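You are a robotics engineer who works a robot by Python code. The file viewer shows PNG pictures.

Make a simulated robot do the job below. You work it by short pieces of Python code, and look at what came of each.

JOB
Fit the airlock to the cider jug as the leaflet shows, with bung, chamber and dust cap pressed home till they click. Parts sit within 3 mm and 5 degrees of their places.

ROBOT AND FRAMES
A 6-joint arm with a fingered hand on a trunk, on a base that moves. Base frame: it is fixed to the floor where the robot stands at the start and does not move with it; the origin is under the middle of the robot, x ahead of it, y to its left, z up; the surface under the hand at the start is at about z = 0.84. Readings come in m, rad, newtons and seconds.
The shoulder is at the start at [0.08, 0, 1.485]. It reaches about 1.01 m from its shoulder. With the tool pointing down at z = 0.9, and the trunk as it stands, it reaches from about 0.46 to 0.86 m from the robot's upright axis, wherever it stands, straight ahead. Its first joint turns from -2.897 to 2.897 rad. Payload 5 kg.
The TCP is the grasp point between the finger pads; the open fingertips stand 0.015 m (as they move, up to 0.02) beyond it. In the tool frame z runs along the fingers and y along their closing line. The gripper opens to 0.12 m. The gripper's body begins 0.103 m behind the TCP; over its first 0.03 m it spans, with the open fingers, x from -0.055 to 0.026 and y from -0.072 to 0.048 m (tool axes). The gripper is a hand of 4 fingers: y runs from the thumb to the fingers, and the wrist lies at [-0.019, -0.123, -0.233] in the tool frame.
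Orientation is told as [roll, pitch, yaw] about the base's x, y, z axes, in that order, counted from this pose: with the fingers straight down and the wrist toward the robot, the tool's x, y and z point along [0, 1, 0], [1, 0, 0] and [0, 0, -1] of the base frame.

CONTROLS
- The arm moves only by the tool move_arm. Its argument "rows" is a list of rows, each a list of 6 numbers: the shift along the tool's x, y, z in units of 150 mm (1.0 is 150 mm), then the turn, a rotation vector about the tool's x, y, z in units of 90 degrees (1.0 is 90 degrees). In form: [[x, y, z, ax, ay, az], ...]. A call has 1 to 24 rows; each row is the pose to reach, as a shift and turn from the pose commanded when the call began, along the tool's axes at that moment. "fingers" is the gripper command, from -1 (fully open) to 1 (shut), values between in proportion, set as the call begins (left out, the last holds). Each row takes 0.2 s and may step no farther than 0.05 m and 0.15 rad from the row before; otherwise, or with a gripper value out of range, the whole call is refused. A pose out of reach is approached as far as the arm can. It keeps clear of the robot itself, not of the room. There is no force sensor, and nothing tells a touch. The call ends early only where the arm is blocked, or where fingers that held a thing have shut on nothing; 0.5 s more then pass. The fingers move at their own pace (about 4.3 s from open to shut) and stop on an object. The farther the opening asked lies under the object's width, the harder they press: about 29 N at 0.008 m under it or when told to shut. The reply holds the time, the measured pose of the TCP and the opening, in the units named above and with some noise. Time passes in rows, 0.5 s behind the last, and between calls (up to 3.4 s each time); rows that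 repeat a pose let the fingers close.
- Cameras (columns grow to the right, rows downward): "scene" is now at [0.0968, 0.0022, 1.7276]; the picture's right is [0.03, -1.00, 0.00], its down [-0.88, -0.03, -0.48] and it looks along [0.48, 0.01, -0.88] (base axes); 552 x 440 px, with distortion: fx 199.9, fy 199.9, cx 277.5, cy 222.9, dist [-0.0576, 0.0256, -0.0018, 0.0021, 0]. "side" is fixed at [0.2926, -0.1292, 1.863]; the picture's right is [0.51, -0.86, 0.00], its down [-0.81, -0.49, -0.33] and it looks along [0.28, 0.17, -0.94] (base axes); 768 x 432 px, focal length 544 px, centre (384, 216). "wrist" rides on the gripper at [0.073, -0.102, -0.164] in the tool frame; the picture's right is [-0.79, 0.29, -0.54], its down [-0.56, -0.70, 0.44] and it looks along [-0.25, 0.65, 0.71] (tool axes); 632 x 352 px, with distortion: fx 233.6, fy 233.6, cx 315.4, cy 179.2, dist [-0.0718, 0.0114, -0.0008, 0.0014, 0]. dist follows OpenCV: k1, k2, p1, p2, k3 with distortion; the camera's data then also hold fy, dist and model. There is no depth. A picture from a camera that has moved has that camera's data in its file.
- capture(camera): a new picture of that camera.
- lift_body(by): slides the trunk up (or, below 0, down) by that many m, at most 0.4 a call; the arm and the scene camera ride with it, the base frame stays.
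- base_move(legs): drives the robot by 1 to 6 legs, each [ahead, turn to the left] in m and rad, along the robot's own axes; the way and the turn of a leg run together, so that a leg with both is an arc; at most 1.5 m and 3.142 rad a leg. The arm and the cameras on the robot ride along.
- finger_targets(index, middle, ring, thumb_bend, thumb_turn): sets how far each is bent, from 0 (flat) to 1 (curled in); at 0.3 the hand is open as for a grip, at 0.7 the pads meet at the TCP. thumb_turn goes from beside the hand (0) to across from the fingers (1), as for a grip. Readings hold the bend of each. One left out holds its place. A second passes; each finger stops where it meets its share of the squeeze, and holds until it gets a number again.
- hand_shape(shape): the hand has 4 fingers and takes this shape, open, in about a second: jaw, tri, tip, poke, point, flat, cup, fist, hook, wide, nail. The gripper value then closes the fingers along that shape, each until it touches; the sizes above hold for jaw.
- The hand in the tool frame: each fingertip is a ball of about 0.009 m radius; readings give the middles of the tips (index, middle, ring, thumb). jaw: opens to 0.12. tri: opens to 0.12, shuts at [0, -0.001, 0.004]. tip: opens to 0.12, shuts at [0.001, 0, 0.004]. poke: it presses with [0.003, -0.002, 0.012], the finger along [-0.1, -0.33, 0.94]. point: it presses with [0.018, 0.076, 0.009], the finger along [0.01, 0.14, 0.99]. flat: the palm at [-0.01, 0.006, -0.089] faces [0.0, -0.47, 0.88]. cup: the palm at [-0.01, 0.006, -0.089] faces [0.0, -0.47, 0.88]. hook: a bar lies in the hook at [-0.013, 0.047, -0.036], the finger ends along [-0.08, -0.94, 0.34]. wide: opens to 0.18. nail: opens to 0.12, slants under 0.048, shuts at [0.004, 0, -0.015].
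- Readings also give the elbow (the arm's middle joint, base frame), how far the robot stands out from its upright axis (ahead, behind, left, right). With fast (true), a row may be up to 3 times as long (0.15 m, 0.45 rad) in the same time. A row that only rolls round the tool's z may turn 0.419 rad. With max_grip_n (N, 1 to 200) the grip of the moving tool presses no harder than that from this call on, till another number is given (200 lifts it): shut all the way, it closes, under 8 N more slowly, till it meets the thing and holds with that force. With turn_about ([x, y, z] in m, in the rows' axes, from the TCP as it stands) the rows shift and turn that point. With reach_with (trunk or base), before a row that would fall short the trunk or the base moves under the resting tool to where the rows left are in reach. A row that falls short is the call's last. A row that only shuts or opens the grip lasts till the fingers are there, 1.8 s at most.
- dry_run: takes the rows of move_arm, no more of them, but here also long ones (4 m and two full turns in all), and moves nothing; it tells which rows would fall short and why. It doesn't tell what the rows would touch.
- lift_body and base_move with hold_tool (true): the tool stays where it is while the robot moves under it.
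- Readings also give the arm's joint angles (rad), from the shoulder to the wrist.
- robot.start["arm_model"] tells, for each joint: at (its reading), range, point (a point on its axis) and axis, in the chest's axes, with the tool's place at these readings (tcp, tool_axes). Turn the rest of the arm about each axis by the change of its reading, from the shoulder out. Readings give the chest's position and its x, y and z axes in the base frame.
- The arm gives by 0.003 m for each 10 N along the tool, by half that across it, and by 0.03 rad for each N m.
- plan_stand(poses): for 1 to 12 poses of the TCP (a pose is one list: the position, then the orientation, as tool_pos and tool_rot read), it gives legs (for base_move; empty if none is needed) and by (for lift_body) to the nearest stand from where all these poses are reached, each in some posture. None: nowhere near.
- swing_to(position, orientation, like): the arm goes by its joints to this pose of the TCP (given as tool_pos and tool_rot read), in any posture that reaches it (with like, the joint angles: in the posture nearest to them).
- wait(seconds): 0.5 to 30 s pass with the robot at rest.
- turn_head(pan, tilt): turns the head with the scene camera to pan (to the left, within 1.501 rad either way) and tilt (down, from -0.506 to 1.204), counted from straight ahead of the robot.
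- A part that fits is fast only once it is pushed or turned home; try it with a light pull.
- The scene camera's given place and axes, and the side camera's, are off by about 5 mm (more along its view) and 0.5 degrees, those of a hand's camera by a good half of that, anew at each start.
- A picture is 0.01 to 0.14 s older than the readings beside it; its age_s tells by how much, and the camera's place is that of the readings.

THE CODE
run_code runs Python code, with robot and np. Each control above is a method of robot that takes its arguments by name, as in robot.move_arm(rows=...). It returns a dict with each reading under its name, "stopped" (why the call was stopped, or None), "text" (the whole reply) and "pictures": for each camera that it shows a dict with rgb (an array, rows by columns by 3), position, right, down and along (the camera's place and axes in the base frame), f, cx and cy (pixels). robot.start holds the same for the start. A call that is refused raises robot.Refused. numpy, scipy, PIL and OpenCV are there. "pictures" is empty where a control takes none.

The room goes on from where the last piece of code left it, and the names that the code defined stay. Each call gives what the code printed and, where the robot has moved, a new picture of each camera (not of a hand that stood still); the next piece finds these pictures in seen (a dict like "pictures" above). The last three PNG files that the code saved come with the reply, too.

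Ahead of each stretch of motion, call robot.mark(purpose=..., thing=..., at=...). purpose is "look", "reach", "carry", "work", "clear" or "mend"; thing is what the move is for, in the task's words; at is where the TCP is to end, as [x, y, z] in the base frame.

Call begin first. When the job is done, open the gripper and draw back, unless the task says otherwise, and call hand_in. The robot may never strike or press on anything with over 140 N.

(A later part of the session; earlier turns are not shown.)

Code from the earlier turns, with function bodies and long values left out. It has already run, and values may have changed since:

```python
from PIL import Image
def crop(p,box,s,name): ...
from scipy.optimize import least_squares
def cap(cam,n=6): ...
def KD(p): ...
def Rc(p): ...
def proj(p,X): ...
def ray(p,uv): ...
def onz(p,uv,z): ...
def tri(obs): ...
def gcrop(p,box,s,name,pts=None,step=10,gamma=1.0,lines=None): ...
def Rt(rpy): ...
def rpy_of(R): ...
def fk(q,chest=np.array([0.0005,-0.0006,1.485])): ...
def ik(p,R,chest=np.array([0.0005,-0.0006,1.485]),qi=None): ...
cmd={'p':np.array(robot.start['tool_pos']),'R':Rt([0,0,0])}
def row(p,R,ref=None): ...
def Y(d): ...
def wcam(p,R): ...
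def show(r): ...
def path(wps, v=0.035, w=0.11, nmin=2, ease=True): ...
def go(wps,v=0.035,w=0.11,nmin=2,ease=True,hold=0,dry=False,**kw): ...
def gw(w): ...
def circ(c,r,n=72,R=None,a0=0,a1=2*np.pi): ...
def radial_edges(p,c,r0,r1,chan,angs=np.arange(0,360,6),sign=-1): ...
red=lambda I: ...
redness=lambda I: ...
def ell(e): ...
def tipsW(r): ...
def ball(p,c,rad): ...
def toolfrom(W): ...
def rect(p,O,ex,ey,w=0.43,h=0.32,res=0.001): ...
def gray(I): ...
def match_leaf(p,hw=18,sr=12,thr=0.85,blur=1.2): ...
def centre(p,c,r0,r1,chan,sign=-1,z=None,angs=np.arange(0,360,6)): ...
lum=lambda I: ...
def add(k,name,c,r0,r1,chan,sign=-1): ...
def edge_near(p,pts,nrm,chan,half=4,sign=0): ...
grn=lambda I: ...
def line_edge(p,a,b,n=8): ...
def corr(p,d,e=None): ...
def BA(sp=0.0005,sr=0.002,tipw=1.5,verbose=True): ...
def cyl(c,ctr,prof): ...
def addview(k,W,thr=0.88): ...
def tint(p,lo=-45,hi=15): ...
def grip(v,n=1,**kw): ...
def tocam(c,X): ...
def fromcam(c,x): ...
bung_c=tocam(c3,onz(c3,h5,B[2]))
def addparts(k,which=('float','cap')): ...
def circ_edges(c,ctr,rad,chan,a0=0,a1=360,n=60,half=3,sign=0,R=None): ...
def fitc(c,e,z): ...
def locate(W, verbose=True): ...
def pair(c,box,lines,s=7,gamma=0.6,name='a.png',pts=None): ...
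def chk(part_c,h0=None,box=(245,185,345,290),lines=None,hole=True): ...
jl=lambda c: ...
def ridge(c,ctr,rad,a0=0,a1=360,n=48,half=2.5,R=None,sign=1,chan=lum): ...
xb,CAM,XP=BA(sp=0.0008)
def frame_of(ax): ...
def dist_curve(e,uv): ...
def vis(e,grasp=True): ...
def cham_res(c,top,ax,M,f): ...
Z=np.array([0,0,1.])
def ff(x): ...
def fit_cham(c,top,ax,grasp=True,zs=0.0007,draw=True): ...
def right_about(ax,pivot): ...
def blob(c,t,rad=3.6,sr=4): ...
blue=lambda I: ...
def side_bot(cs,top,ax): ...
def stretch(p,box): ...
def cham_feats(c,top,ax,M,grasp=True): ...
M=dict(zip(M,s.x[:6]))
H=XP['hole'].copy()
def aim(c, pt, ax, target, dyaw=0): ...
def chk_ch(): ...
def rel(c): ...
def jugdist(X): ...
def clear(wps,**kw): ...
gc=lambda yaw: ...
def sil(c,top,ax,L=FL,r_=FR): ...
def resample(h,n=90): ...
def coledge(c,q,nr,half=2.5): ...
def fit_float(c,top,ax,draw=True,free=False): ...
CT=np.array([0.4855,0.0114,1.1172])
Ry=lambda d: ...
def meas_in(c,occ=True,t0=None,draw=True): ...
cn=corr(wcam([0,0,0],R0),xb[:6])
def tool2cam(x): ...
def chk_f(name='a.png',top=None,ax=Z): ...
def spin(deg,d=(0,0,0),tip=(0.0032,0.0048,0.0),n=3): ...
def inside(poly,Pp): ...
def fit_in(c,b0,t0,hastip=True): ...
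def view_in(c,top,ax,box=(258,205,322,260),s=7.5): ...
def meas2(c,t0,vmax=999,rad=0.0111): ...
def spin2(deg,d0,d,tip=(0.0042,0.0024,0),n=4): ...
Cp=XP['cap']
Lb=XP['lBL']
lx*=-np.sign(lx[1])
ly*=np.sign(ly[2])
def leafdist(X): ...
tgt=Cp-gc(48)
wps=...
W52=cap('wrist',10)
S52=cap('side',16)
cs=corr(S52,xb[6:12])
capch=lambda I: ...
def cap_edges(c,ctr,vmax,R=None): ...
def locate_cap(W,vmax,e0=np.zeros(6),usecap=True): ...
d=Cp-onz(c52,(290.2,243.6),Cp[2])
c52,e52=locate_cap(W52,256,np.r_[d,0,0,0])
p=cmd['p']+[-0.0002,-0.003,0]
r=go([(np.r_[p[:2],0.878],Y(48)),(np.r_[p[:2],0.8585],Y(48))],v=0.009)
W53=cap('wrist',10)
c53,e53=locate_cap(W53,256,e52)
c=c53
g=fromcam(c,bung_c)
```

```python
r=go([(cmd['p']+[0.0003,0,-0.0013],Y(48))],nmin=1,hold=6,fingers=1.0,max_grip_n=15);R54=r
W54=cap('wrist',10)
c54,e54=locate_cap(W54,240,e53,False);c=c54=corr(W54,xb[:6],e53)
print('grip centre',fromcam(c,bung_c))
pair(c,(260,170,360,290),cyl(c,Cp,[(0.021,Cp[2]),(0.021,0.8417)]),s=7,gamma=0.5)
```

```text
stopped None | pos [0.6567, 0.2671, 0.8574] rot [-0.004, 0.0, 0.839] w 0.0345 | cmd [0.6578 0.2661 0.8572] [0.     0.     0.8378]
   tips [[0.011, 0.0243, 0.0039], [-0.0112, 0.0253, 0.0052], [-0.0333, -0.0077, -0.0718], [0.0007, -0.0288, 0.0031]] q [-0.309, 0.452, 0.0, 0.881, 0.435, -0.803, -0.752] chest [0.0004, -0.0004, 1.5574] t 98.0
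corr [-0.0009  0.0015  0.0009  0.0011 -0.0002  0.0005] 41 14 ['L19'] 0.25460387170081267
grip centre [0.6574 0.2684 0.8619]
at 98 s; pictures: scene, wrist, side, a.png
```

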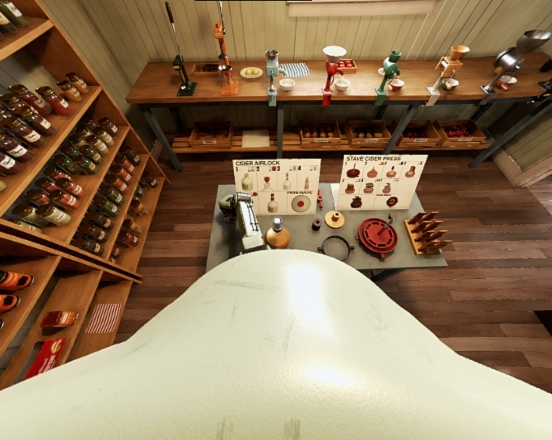

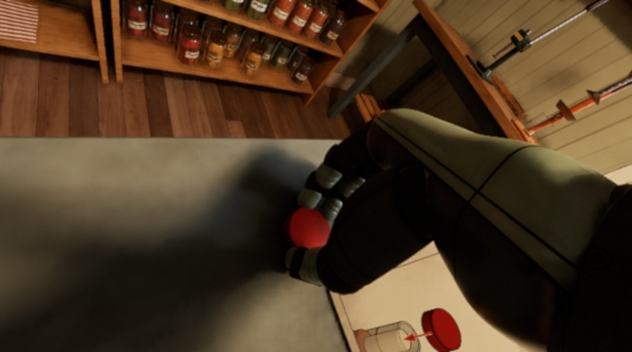

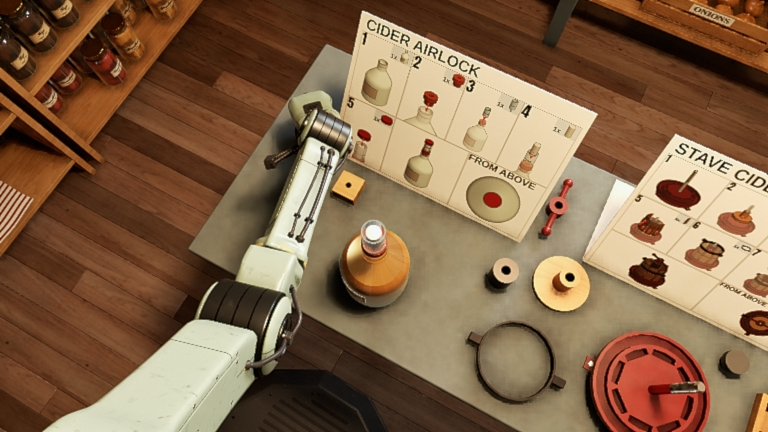

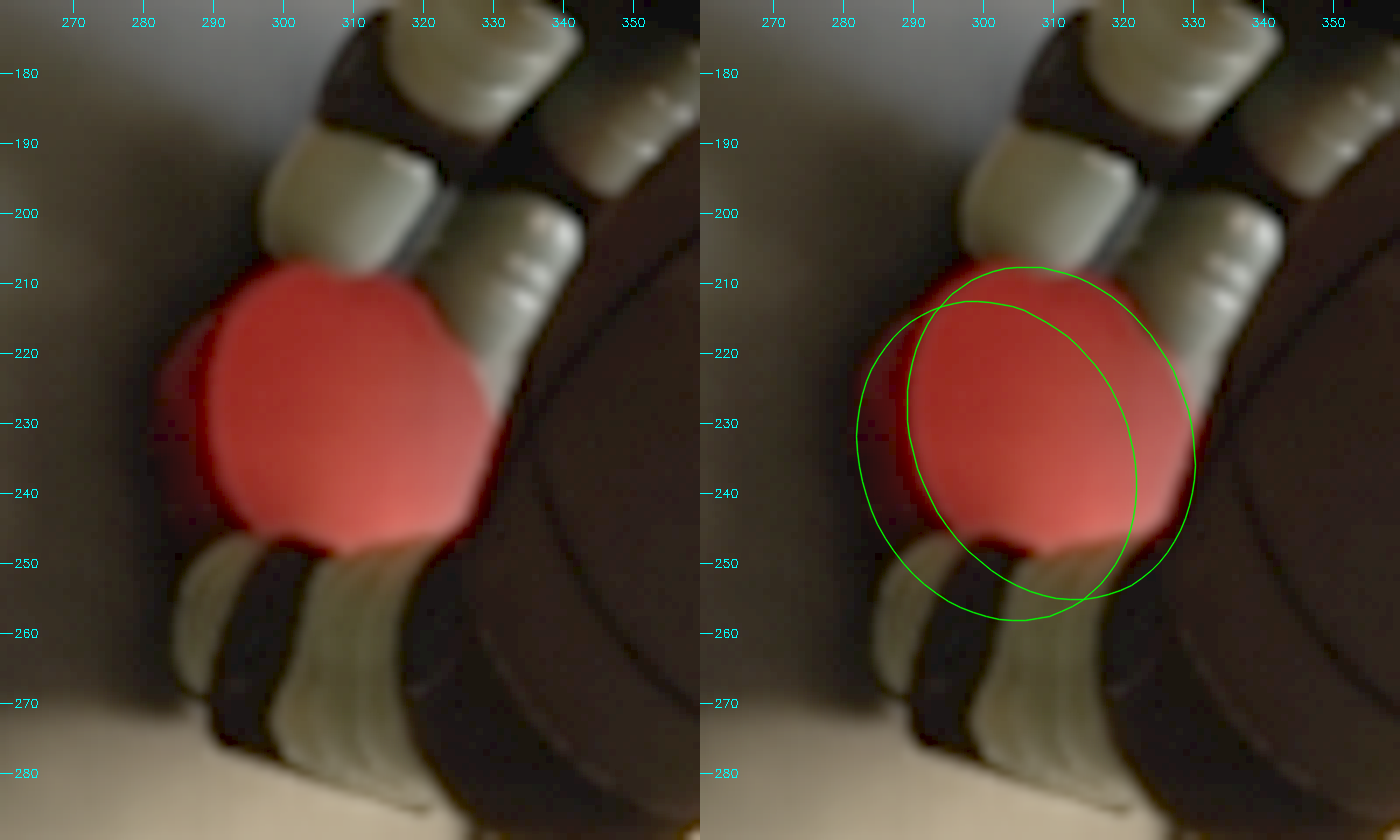

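```python
robot.mark(purpose='carry',thing='dust cap',at=[0.487,0.011,1.135])
r=go([(cmd['p']+[0,0,0.03],Y(48))],v=0.008);R55=r
W55=cap('wrist',12);c55=c=corr(W55,xb[:6],e53)
cap_c=tocam(c54,Cp);capax_c=Rc(c54)@Z
t=fromcam(c,cap_c)
pair(c,(260,170,360,290),cyl(c,t,[(0.021,t[2]),(0.021,t[2]-0.0133)]),s=7,gamma=0.5)
```

```text
stopped None | pos [0.6567, 0.2667, 0.8858] rot [0.002, 0.003, 0.839] w 0.0324 | cmd [0.6578 0.2661 0.8872] [0.     0.     0.8378]
   tips [[0.0113, 0.0231, 0.005], [-0.0112, 0.0253, 0.0052], [-0.0327, -0.0043, -0.0782], [0.001, -0.0291, 0.004]] q [-0.307, 0.426, 0.0, 1.018, 0.396, -0.909, -0.691] chest [0.0003, -0.0004, 1.5574] t 99.5
at 99 s; pictures: scene, wrist, side, a.png
```

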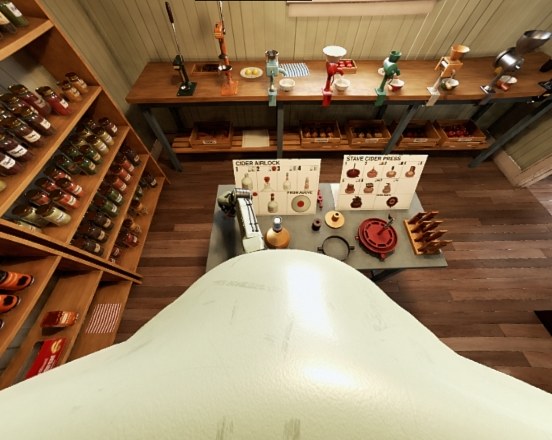

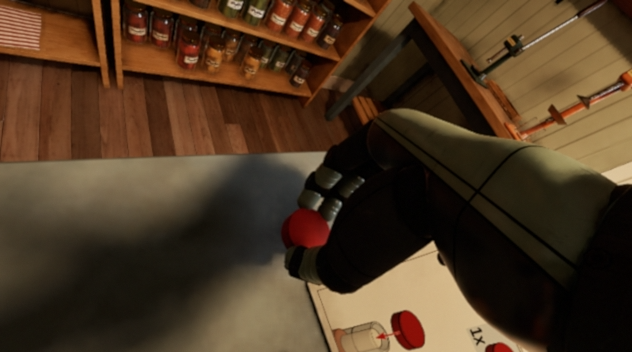

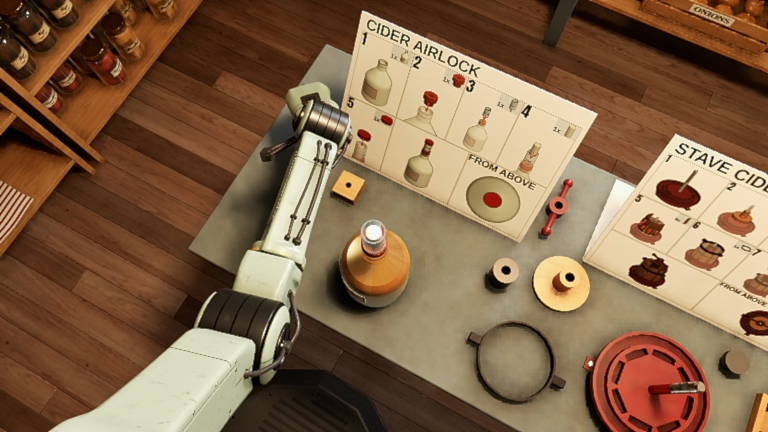

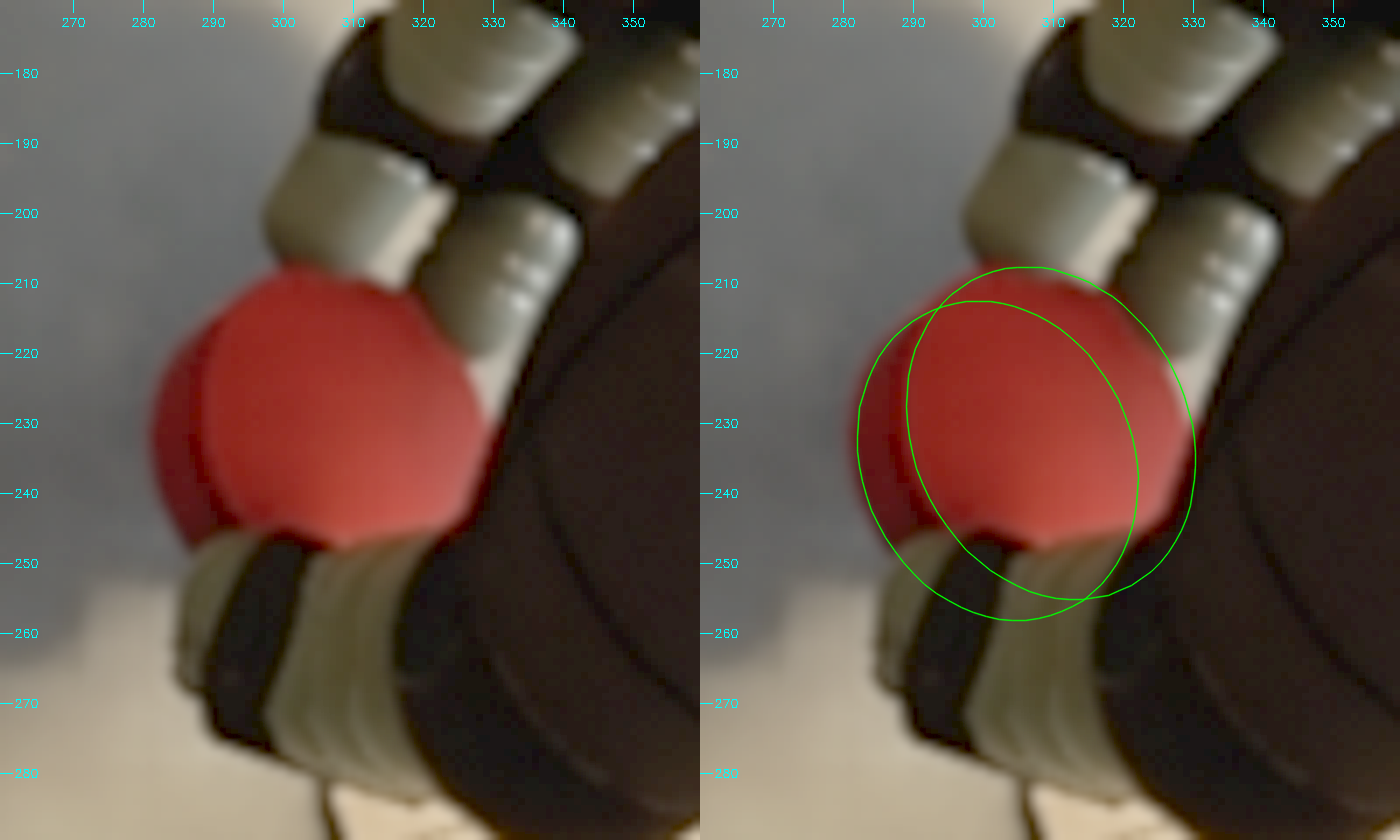

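```python
def capmarks(W):
    I=W['rgbf'];rows=np.arange(222,236)
    a,_=edge_near(W,np.c_[np.full(len(rows),289.5),rows],np.tile([1.,0],(len(rows),1)),red,3,1)
    rows=np.arange(226,240)
    b,_=edge_near(W,np.c_[np.full(len(rows),281.5),rows],np.tile([1.,0],(len(rows),1)),grn,3,-1)
    q=np.array([[327.5,224],[328.5,226],[329,228]]);d,_=edge_near(W,q,np.tile([1.,0],(3,1)),grn,3,1)
    print('top-left %.2f skirt-left %.2f right %.2f'%(a[:,0].mean(),b[:,0].mean(),d[:,0].mean()))
r=robot.wait(seconds=1.0);show(r)
W56=cap('wrist',12)
for W in(W53,W54,W55,W56): capmarks(W)
Image.fromarray(np.hstack([gcrop(W,(270,185,345,275),6.5,'a.png',gamma=0.5) for W in(W54,W55,W56)])).save('a.png')
```

```text
stopped None | pos [0.6568, 0.2666, 0.8858] rot [0.002, 0.003, 0.839] w 0.0324 | cmd [0.6578 0.2661 0.8872] [0.     0.     0.8378]
   tips [[0.0113, 0.0231, 0.005], [-0.0112, 0.0253, 0.0052], [-0.0327, -0.0043, -0.0782], [0.001, -0.0291, 0.004]] q [-0.307, 0.426, 0.0, 1.016, 0.396, -0.909, -0.691] chest [0.0004, -0.0004, 1.5574] t 100.5
top-left 288.70 skirt-left 280.58 right 327.97
top-left 289.64 skirt-left 280.22 right 328.54
top-left 288.77 skirt-left 281.17 right 327.80
top-left 288.75 skirt-left 281.16 right 327.85
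at 100 s; pictures: scene, wrist, side, a.png
```

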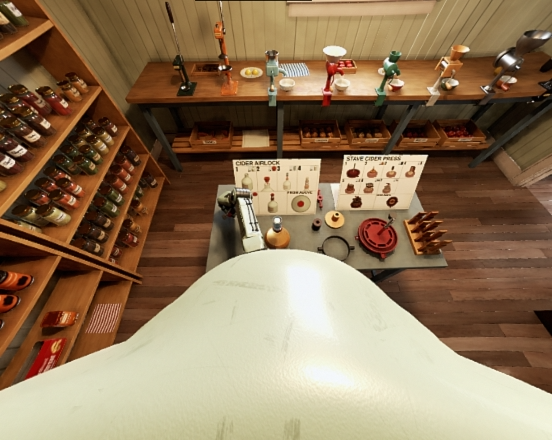

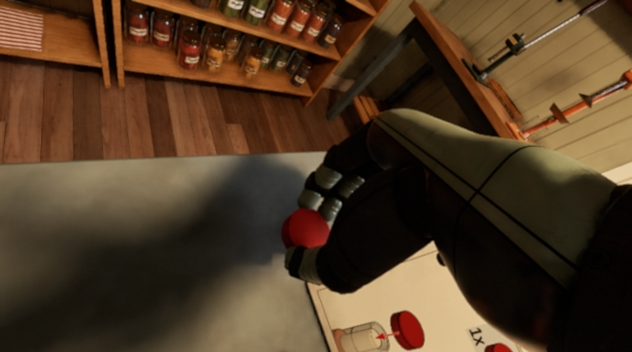

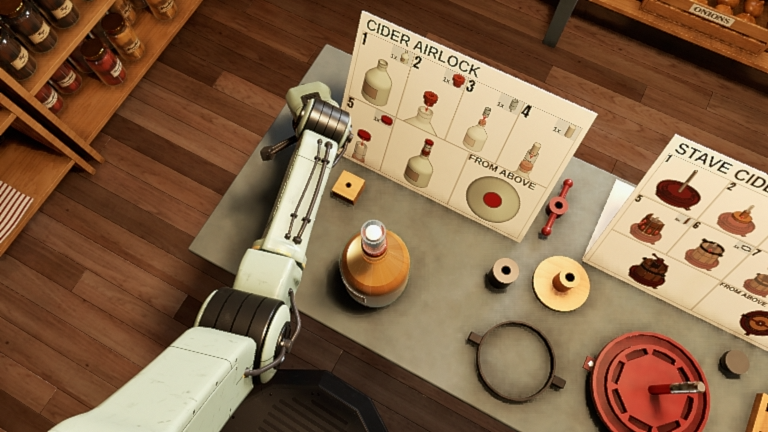

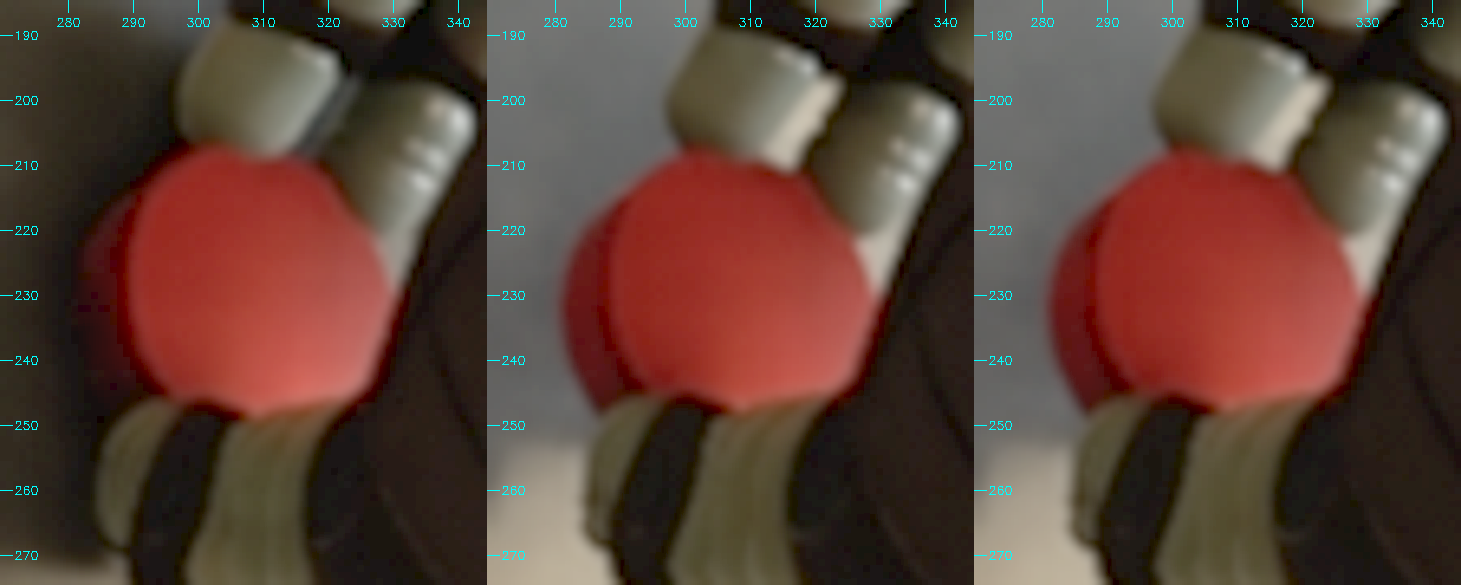

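```python
cap_c=tocam(c54,Cp-[0,0,0.0008])
cnn=corr(wcam([0,0,0],Y(-20)),xb[:6]);off=fromcam(cnn,cap_c);print(off,Rc(cnn).T@capax_c)
tg=CT+[0,0,0.012+0.0133]-off+[0.0012,0.0003,0];print(tg)
wps=[((0.654,0.266,0.96),Y(46)),((0.625,0.24,1.06),Y(32)),((0.55,0.11,1.165),Y(2)),((tg[0]+0.012,tg[1]+0.018,1.162),Y(-18)),(tg,Y(-20))]
r=go(wps,v=0.03);R57=r
W57=cap('wrist',16);S57=cap('side',12);c57=c=locate(W57);capmarks(W57)
t=fromcam(c,cap_c);print((t-CT)*1000,Rc(c).T@capax_c)
pair(c,(250,190,345,280),cyl(c,t,[(0.021,t[2]),(0.021,t[2]-0.0133)])+cyl(c,CT,[(0.017,CT[2]),(M['rl'],CT[2]-M['hl']),(M['rb'],CT[2]-M['hb'])]),s=7.5,gamma=0.6)
cs=corr(S57,xb[6:12])
pair(cs,(348,205,398,260),cyl(cs,t,[(0.021,t[2]),(0.021,t[2]-0.0133)]),s=13,gamma=0.7,name='b.png')
```

```text
[-0.0014 -0.0005 -0.0038] [-0.0039 -0.0079  1.    ]
[0.4881 0.0122 1.1463]
stopped None | pos [0.4874, 0.0108, 1.1462] rot [0.002, 0.002, -0.353] w 0.0323 | cmd [0.4881 0.0122 1.1463] [ 0.      0.     -0.3491]
   tips [[0.0111, 0.0231, 0.0047], [-0.0123, 0.0247, 0.0052], [-0.0327, -0.0043, -0.0782], [-0.0002, -0.029, 0.0045]] q [-0.122, -0.009, 0.0, 2.431, -0.286, -1.822, 0.318] chest [0.0004, -0.0004, 1.5574] t 105.1
locate 25 [-0.0015 -0.      0.0004 -0.0055  0.0013  0.0081] 0.09745950106838117
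top-left 289.30 skirt-left 280.56 right 328.27
[-0.8373 -1.7507 26.2977] [ 0.0002 -0.0043  1.    ]
at 105 s; pictures: scene, wrist, side, a.png, b.png
```

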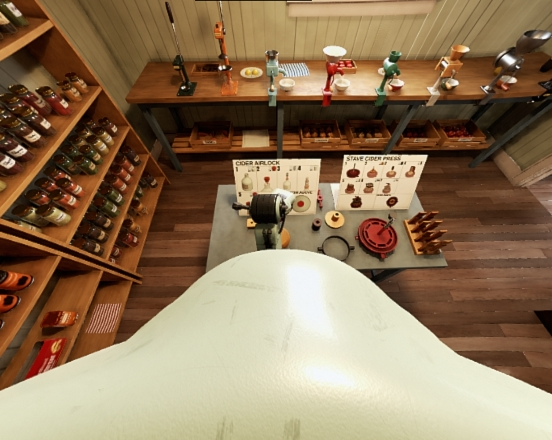

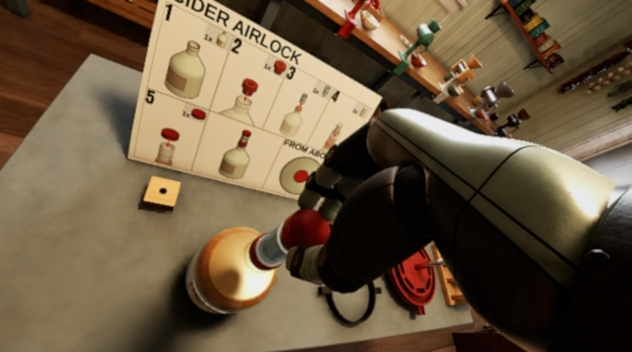

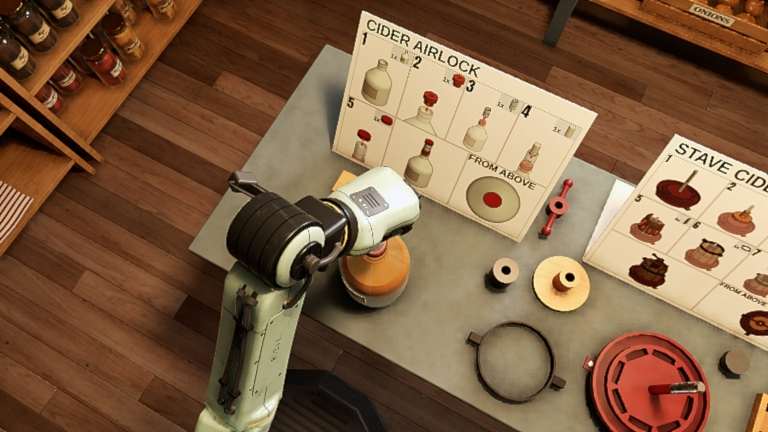

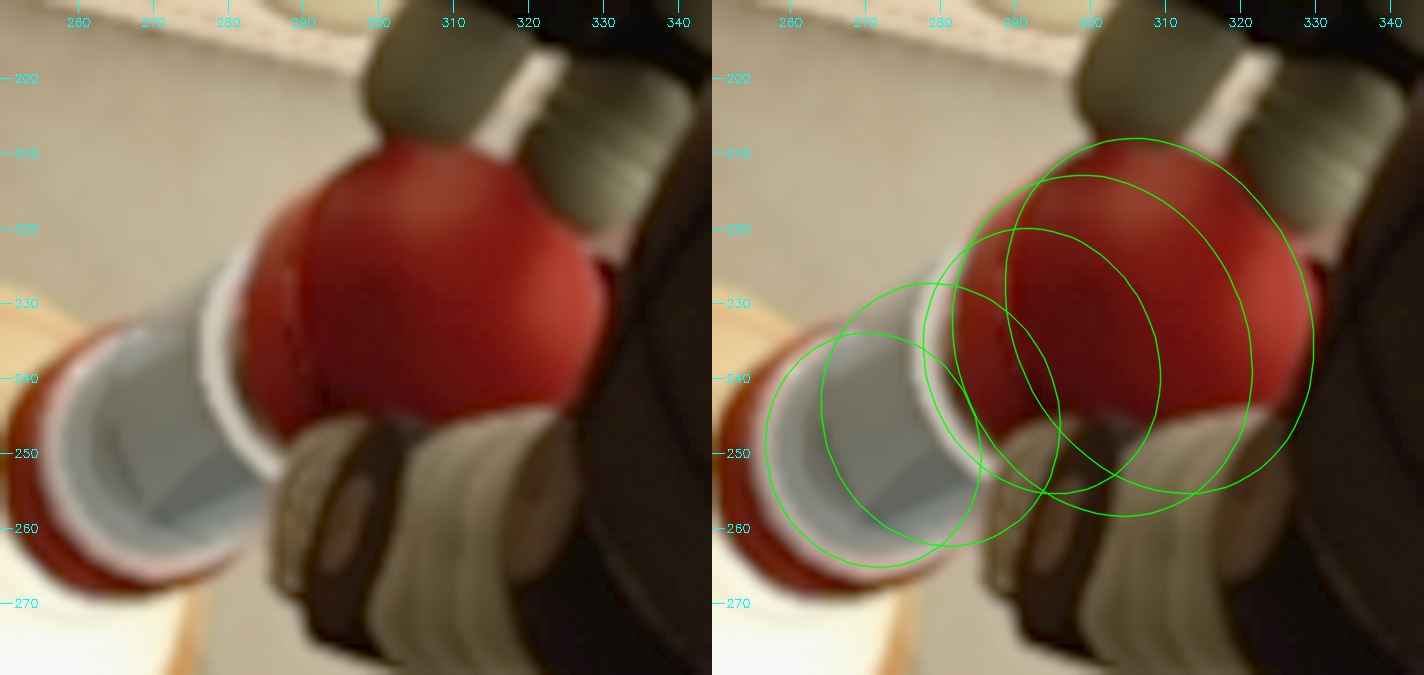

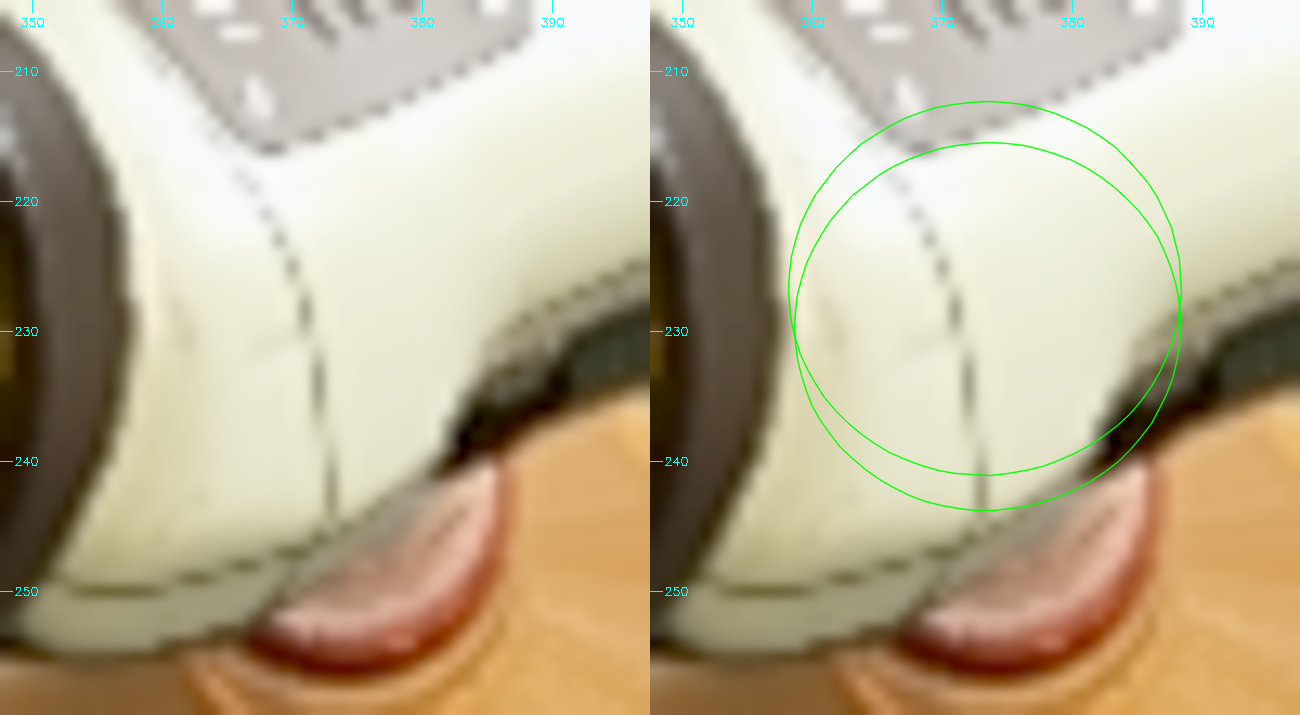

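```python
import inspect
W58=cap('wrist',12);c58=locate(W58);capmarks(W58)
pc=fromcam(c58,cap_c);ax=Rc(c58).T@capax_c
print(pc,(pc-CT)*1e3,ax)
L=cyl(c58,pc,[(0.021,pc[2]),(0.021,pc[2]-0.013)])+cyl(c58,CT,[(0.018,CT[2]),(0.016,CT[2])])
pair(c58,(250,185,350,295),L,s=8,gamma=0.6,name='a.png')
Image.fromarray(W58['rgb']).resize((1264,704),Image.LANCZOS).save('b.png')
S=cap('scene',8);Image.fromarray(S['rgb']).resize((1104,880),Image.LANCZOS).save('c.png')
print(W58['read'])
```

```text
locate 25 [-0.0015 -0.      0.0004 -0.0055  0.0013  0.0081] 0.09753059874302378
top-left 289.30 skirt-left 280.56 right 328.26
[0.4847 0.0096 1.1435] [-0.8386 -1.7504 26.2982] [ 0.0002 -0.0043  1.    ]
{'stopped': None, 'taken': ''}
at 105 s; pictures: a.png, b.png, c.png
```

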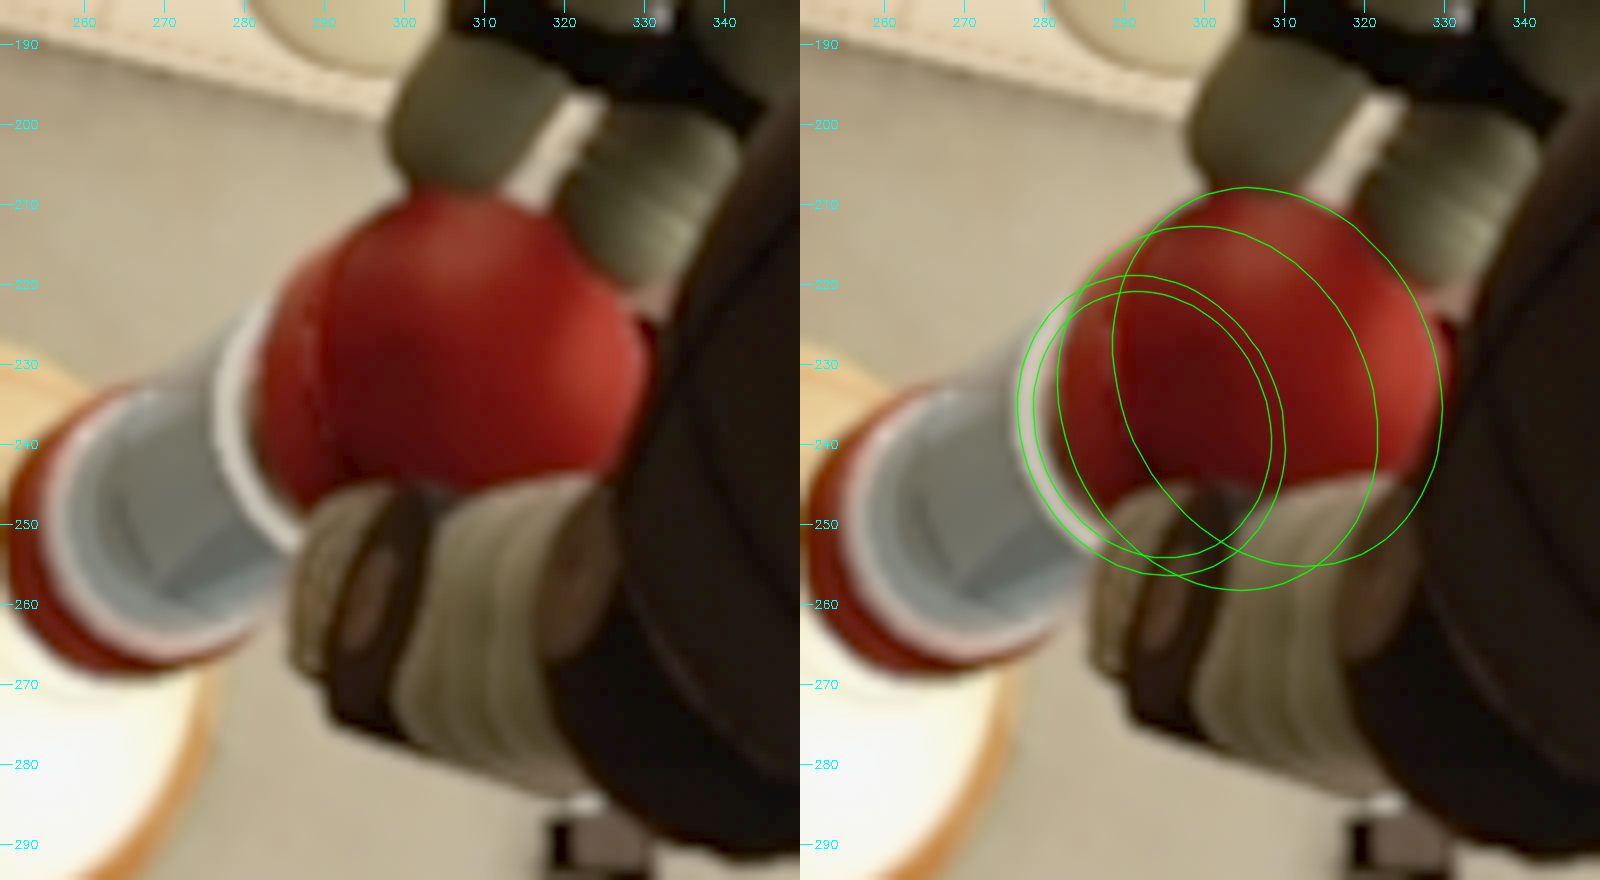

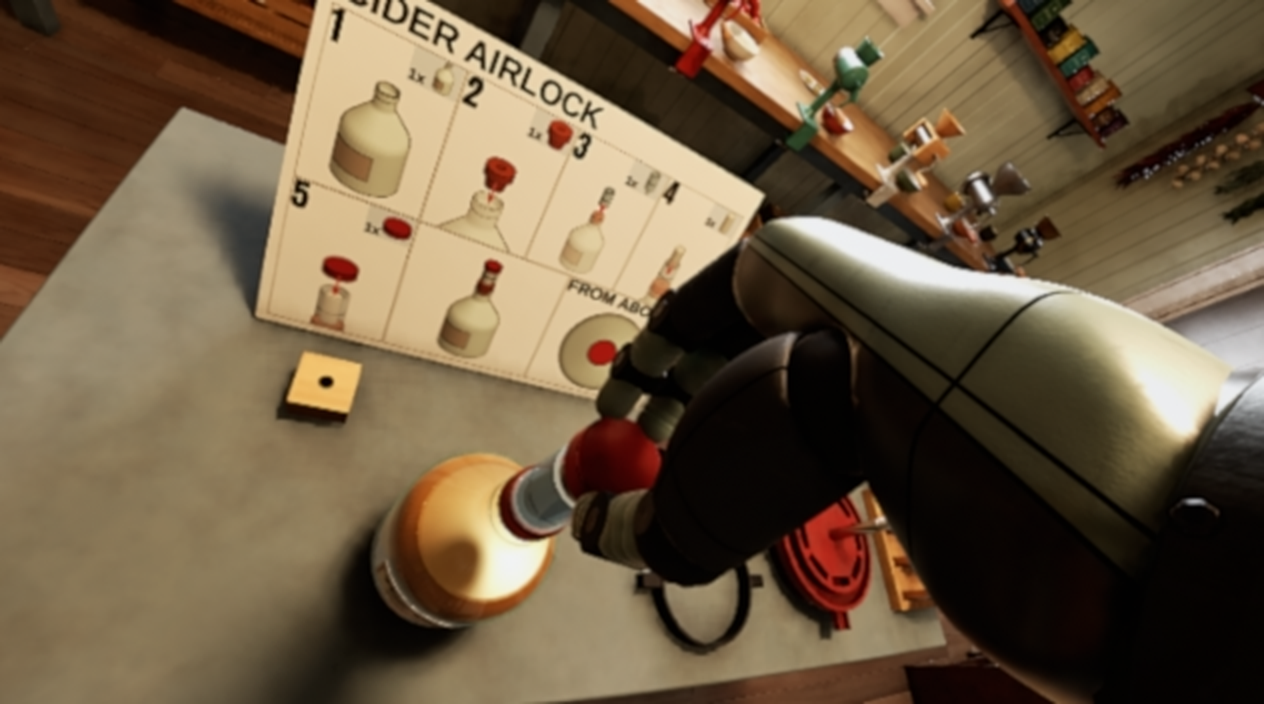

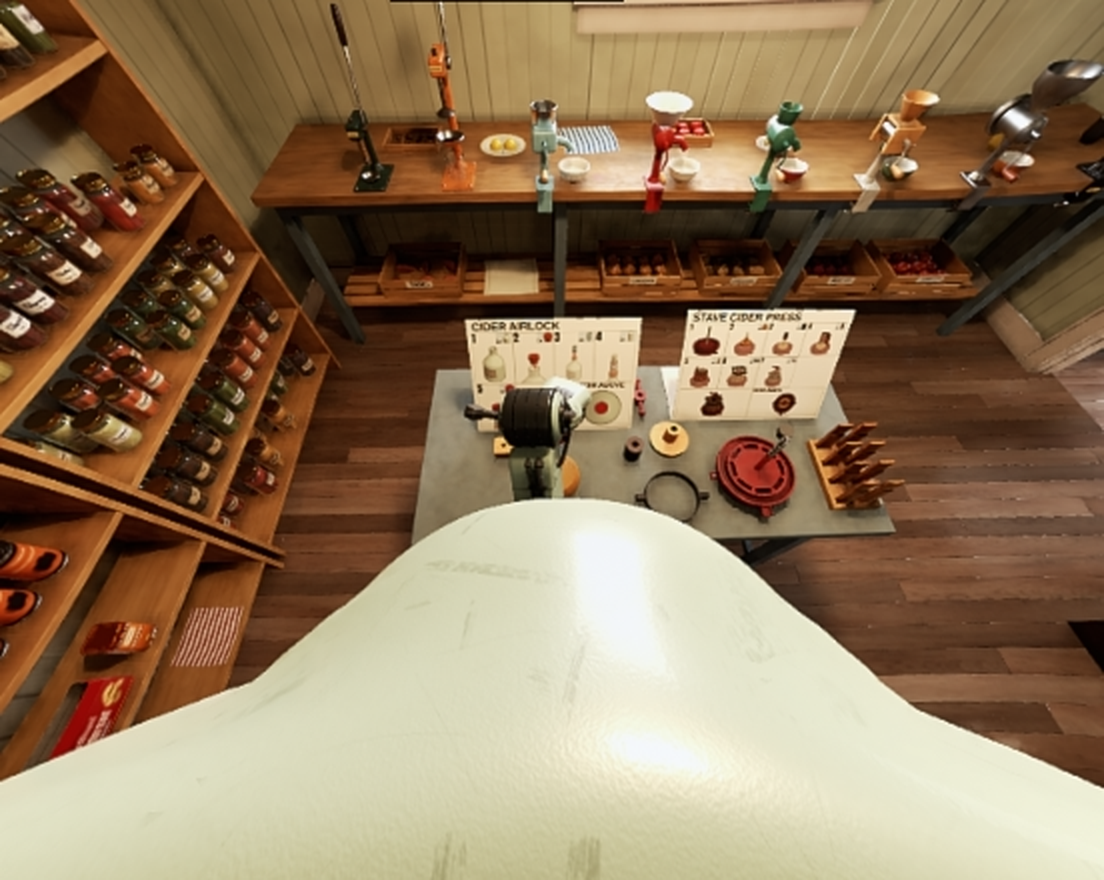

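```python
tgt=cmd['p']+np.array([0.00084,0.00175,-0.0088])
robot.mark(purpose='carry',thing='dust cap',at=[float(tgt[0]),float(tgt[1]),1.123])
r=go([(tgt,cmd['R'])],v=0.004)
W59=cap('wrist',12);c59=locate(W59);capmarks(W59)
pc=fromcam(c59,cap_c);ax=Rc(c59).T@capax_c
print(pc,(pc-CT)*1e3,ax)
L=cyl(c59,pc,[(0.021,pc[2]),(0.021,pc[2]-0.014)])+cyl(c59,CT,[(0.018,CT[2]),(0.018,H[2]+0.002)])
pair(c59,(250,185,350,295),L,s=8,gamma=0.6,name='a.png');print(M)
```

```text
stopped None | pos [0.489, 0.0137, 1.1374] rot [0.0, 0.002, -0.351] w 0.0323 | cmd [0.489  0.0139 1.1375] [ 0.      0.     -0.3491]
   tips [[0.0111, 0.0231, 0.0047], [-0.0123, 0.0247, 0.0052], [-0.0327, -0.0043, -0.0782], [-0.0002, -0.029, 0.0045]] q [-0.131, -0.023, 0.0, 2.414, -0.29, -1.794, 0.33] chest [0.0004, -0.0006, 1.5574] t 106.1
locate 24 [-0.0003 -0.0003  0.0001 -0.001   0.0014  0.0003] 0.08664916850560062
top-left 289.08 skirt-left 281.88 right 327.68
[0.4864 0.0124 1.1346] [ 0.8634  0.9843 17.3731] [-0.0019 -0.0059  1.    ]
{'rr': np.float64(0.016912448001227477), 'hb': np.float64(0.05315061090114094), 'rb': np.float64(0.01733533451254077), 'hl': np.float64(0.029616428713374686), 'rl': np.float64(0.01827648624281199), 'ht': np.float64(0.013980880366111361)}
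at 106 s; pictures: scene, wrist, side, a.png
```

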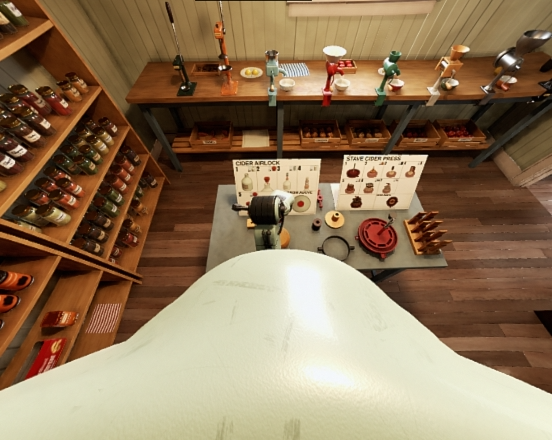

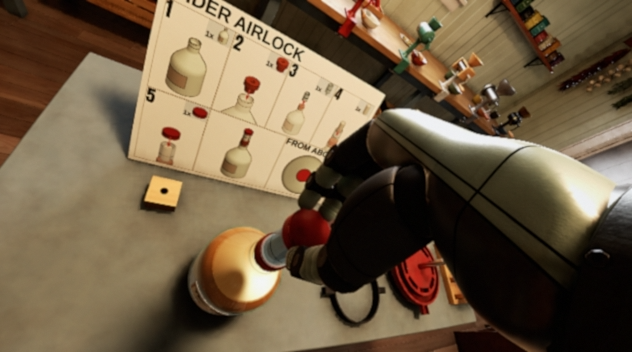

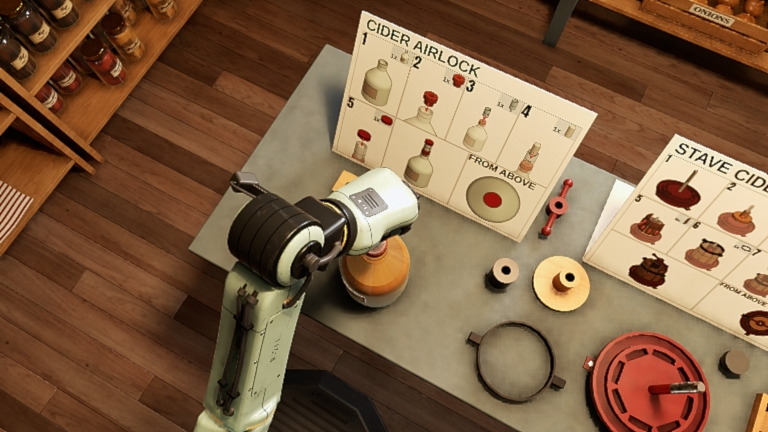

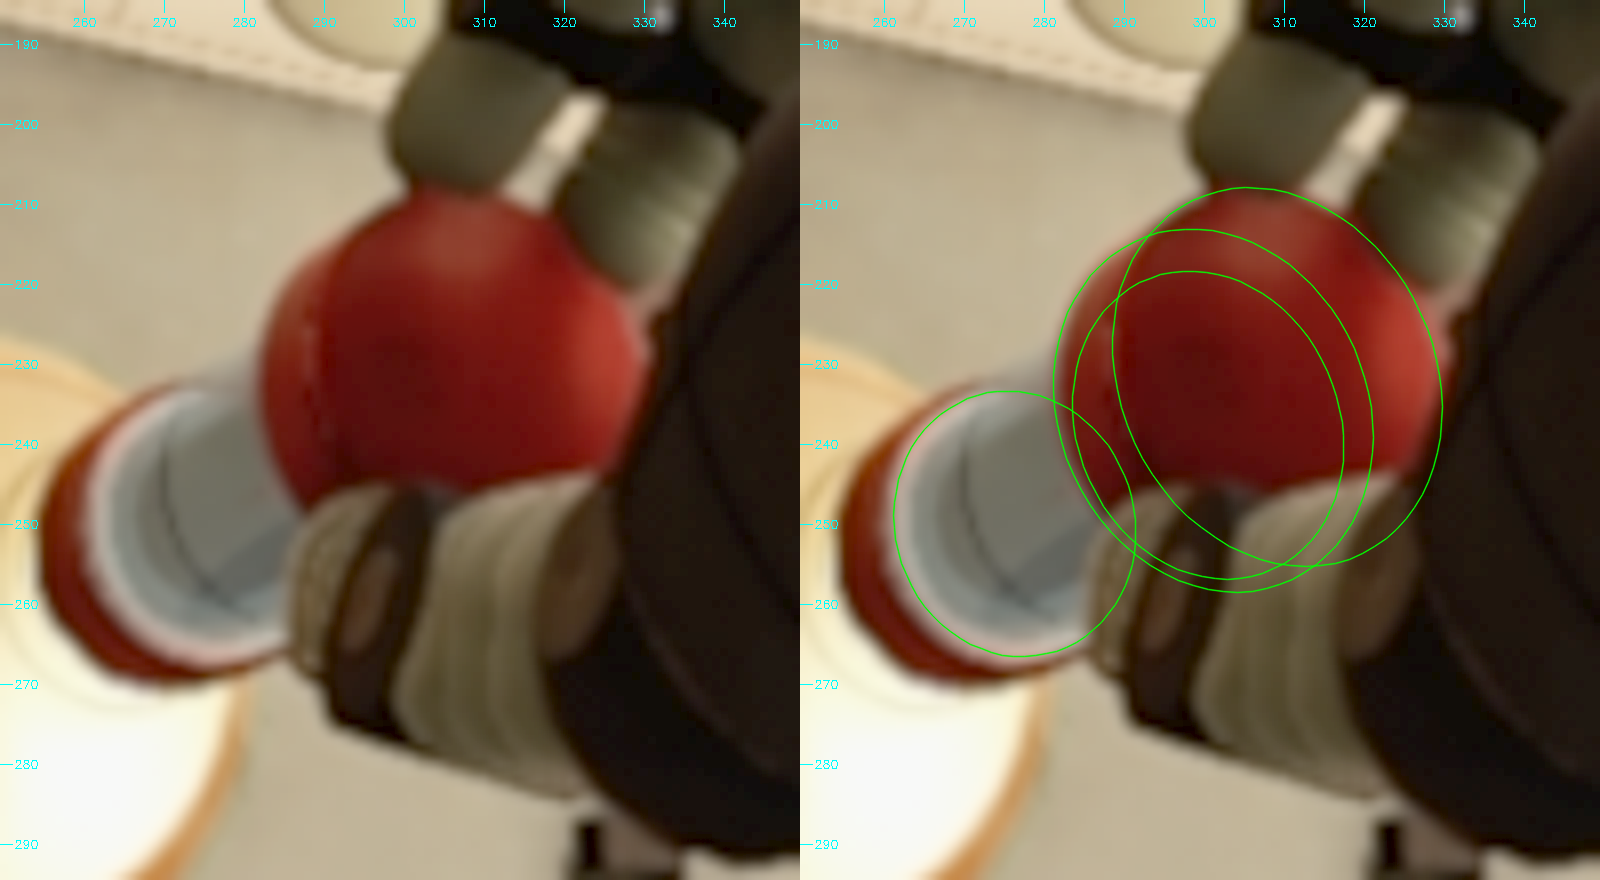

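```python
B=np.array([CT[0],CT[1],CT[2]-M['hb']])
for nm,c in(('58',c58),('59',c59)):
    d=c['position']-B;a=np.degrees(np.arctan2(d[1],d[0]))
    e=ridge(c,B,M['rb'],a-70,a+80,n=40,half=1.5)
    Q=np.array([onz(c,x,B[2]) for x in e])[:,:2]
    s=least_squares(lambda x:np.linalg.norm(Q-x,axis=1)-M['rb'],B[:2],loss='cauchy',f_scale=0.0003)
    pc=fromcam(c,cap_c)
    print(nm,'az',a,'foot-CT',(s.x-B[:2])*1e3,'free',fitc(c,e,B[2]),'cap-foot',(pc[:2]-s.x)*1e3)
    if nm=='58':
        e2=ridge(c,CT,M['rr'],a-55,a+35,n=30,half=1.5)
        Q=np.array([onz(c,x,CT[2]) for x in e2])[:,:2]
        s=least_squares(lambda x:np.linalg.norm(Q-x,axis=1)-M['rr'],B[:2],loss='cauchy',f_scale=0.0003);print('  rim-CT',(s.x-B[:2])*1e3)
c=c59;pc=fromcam(c,cap_c)
bot=pc-[0,0,0.013]
e1,_=circ_edges(c,bot,0.021,grn,a-85,a+25,n=30,half=2,sign=1)
e3,_=circ_edges(c,pc,0.021,grn,a-105,a-85,n=6,half=2,sign=1)
print(np.round(dist_curve(e1,proj(c,circ(bot,0.021))),2));print(np.round(dist_curve(e3,proj(c,circ(pc,0.021))),2))
pair(c59,(250,185,350,295),cyl(c,pc,[(0.021,pc[2]),(0.021,bot[2])]),s=8,gamma=0.6,name='a.png',pts=np.r_[e,e1,e3])
```

```text
58 az 124.33764298559788 foot-CT [-0.0875  0.0096] free (array([0.4853, 0.0115, 0.0172]), np.float64(0.00010819436324583862)) cap-foot [-0.7511 -1.76  ]
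  rim-CT [-0.0817 -0.0357]
59 az 122.81488649955845 foot-CT [-0.1939  0.13  ] free (array([0.4854, 0.0114, 0.0174]), np.float64(0.00011934751009673797)) cap-foot [1.0573 0.8543]
[-0.02 -0.02  0.07  0.2   0.21  0.2   0.19  0.24  0.21  0.2   0.18  0.22
  0.3   0.3   0.12  0.13  0.15  0.07  0.12  0.05  0.11  0.15  0.12  0.1
  0.13  0.14  0.23  0.39  1.42 -0.2 ]
[1.42 1.42 1.55 0.15 0.13 0.13]
at 106 s; pictures: a.png
```

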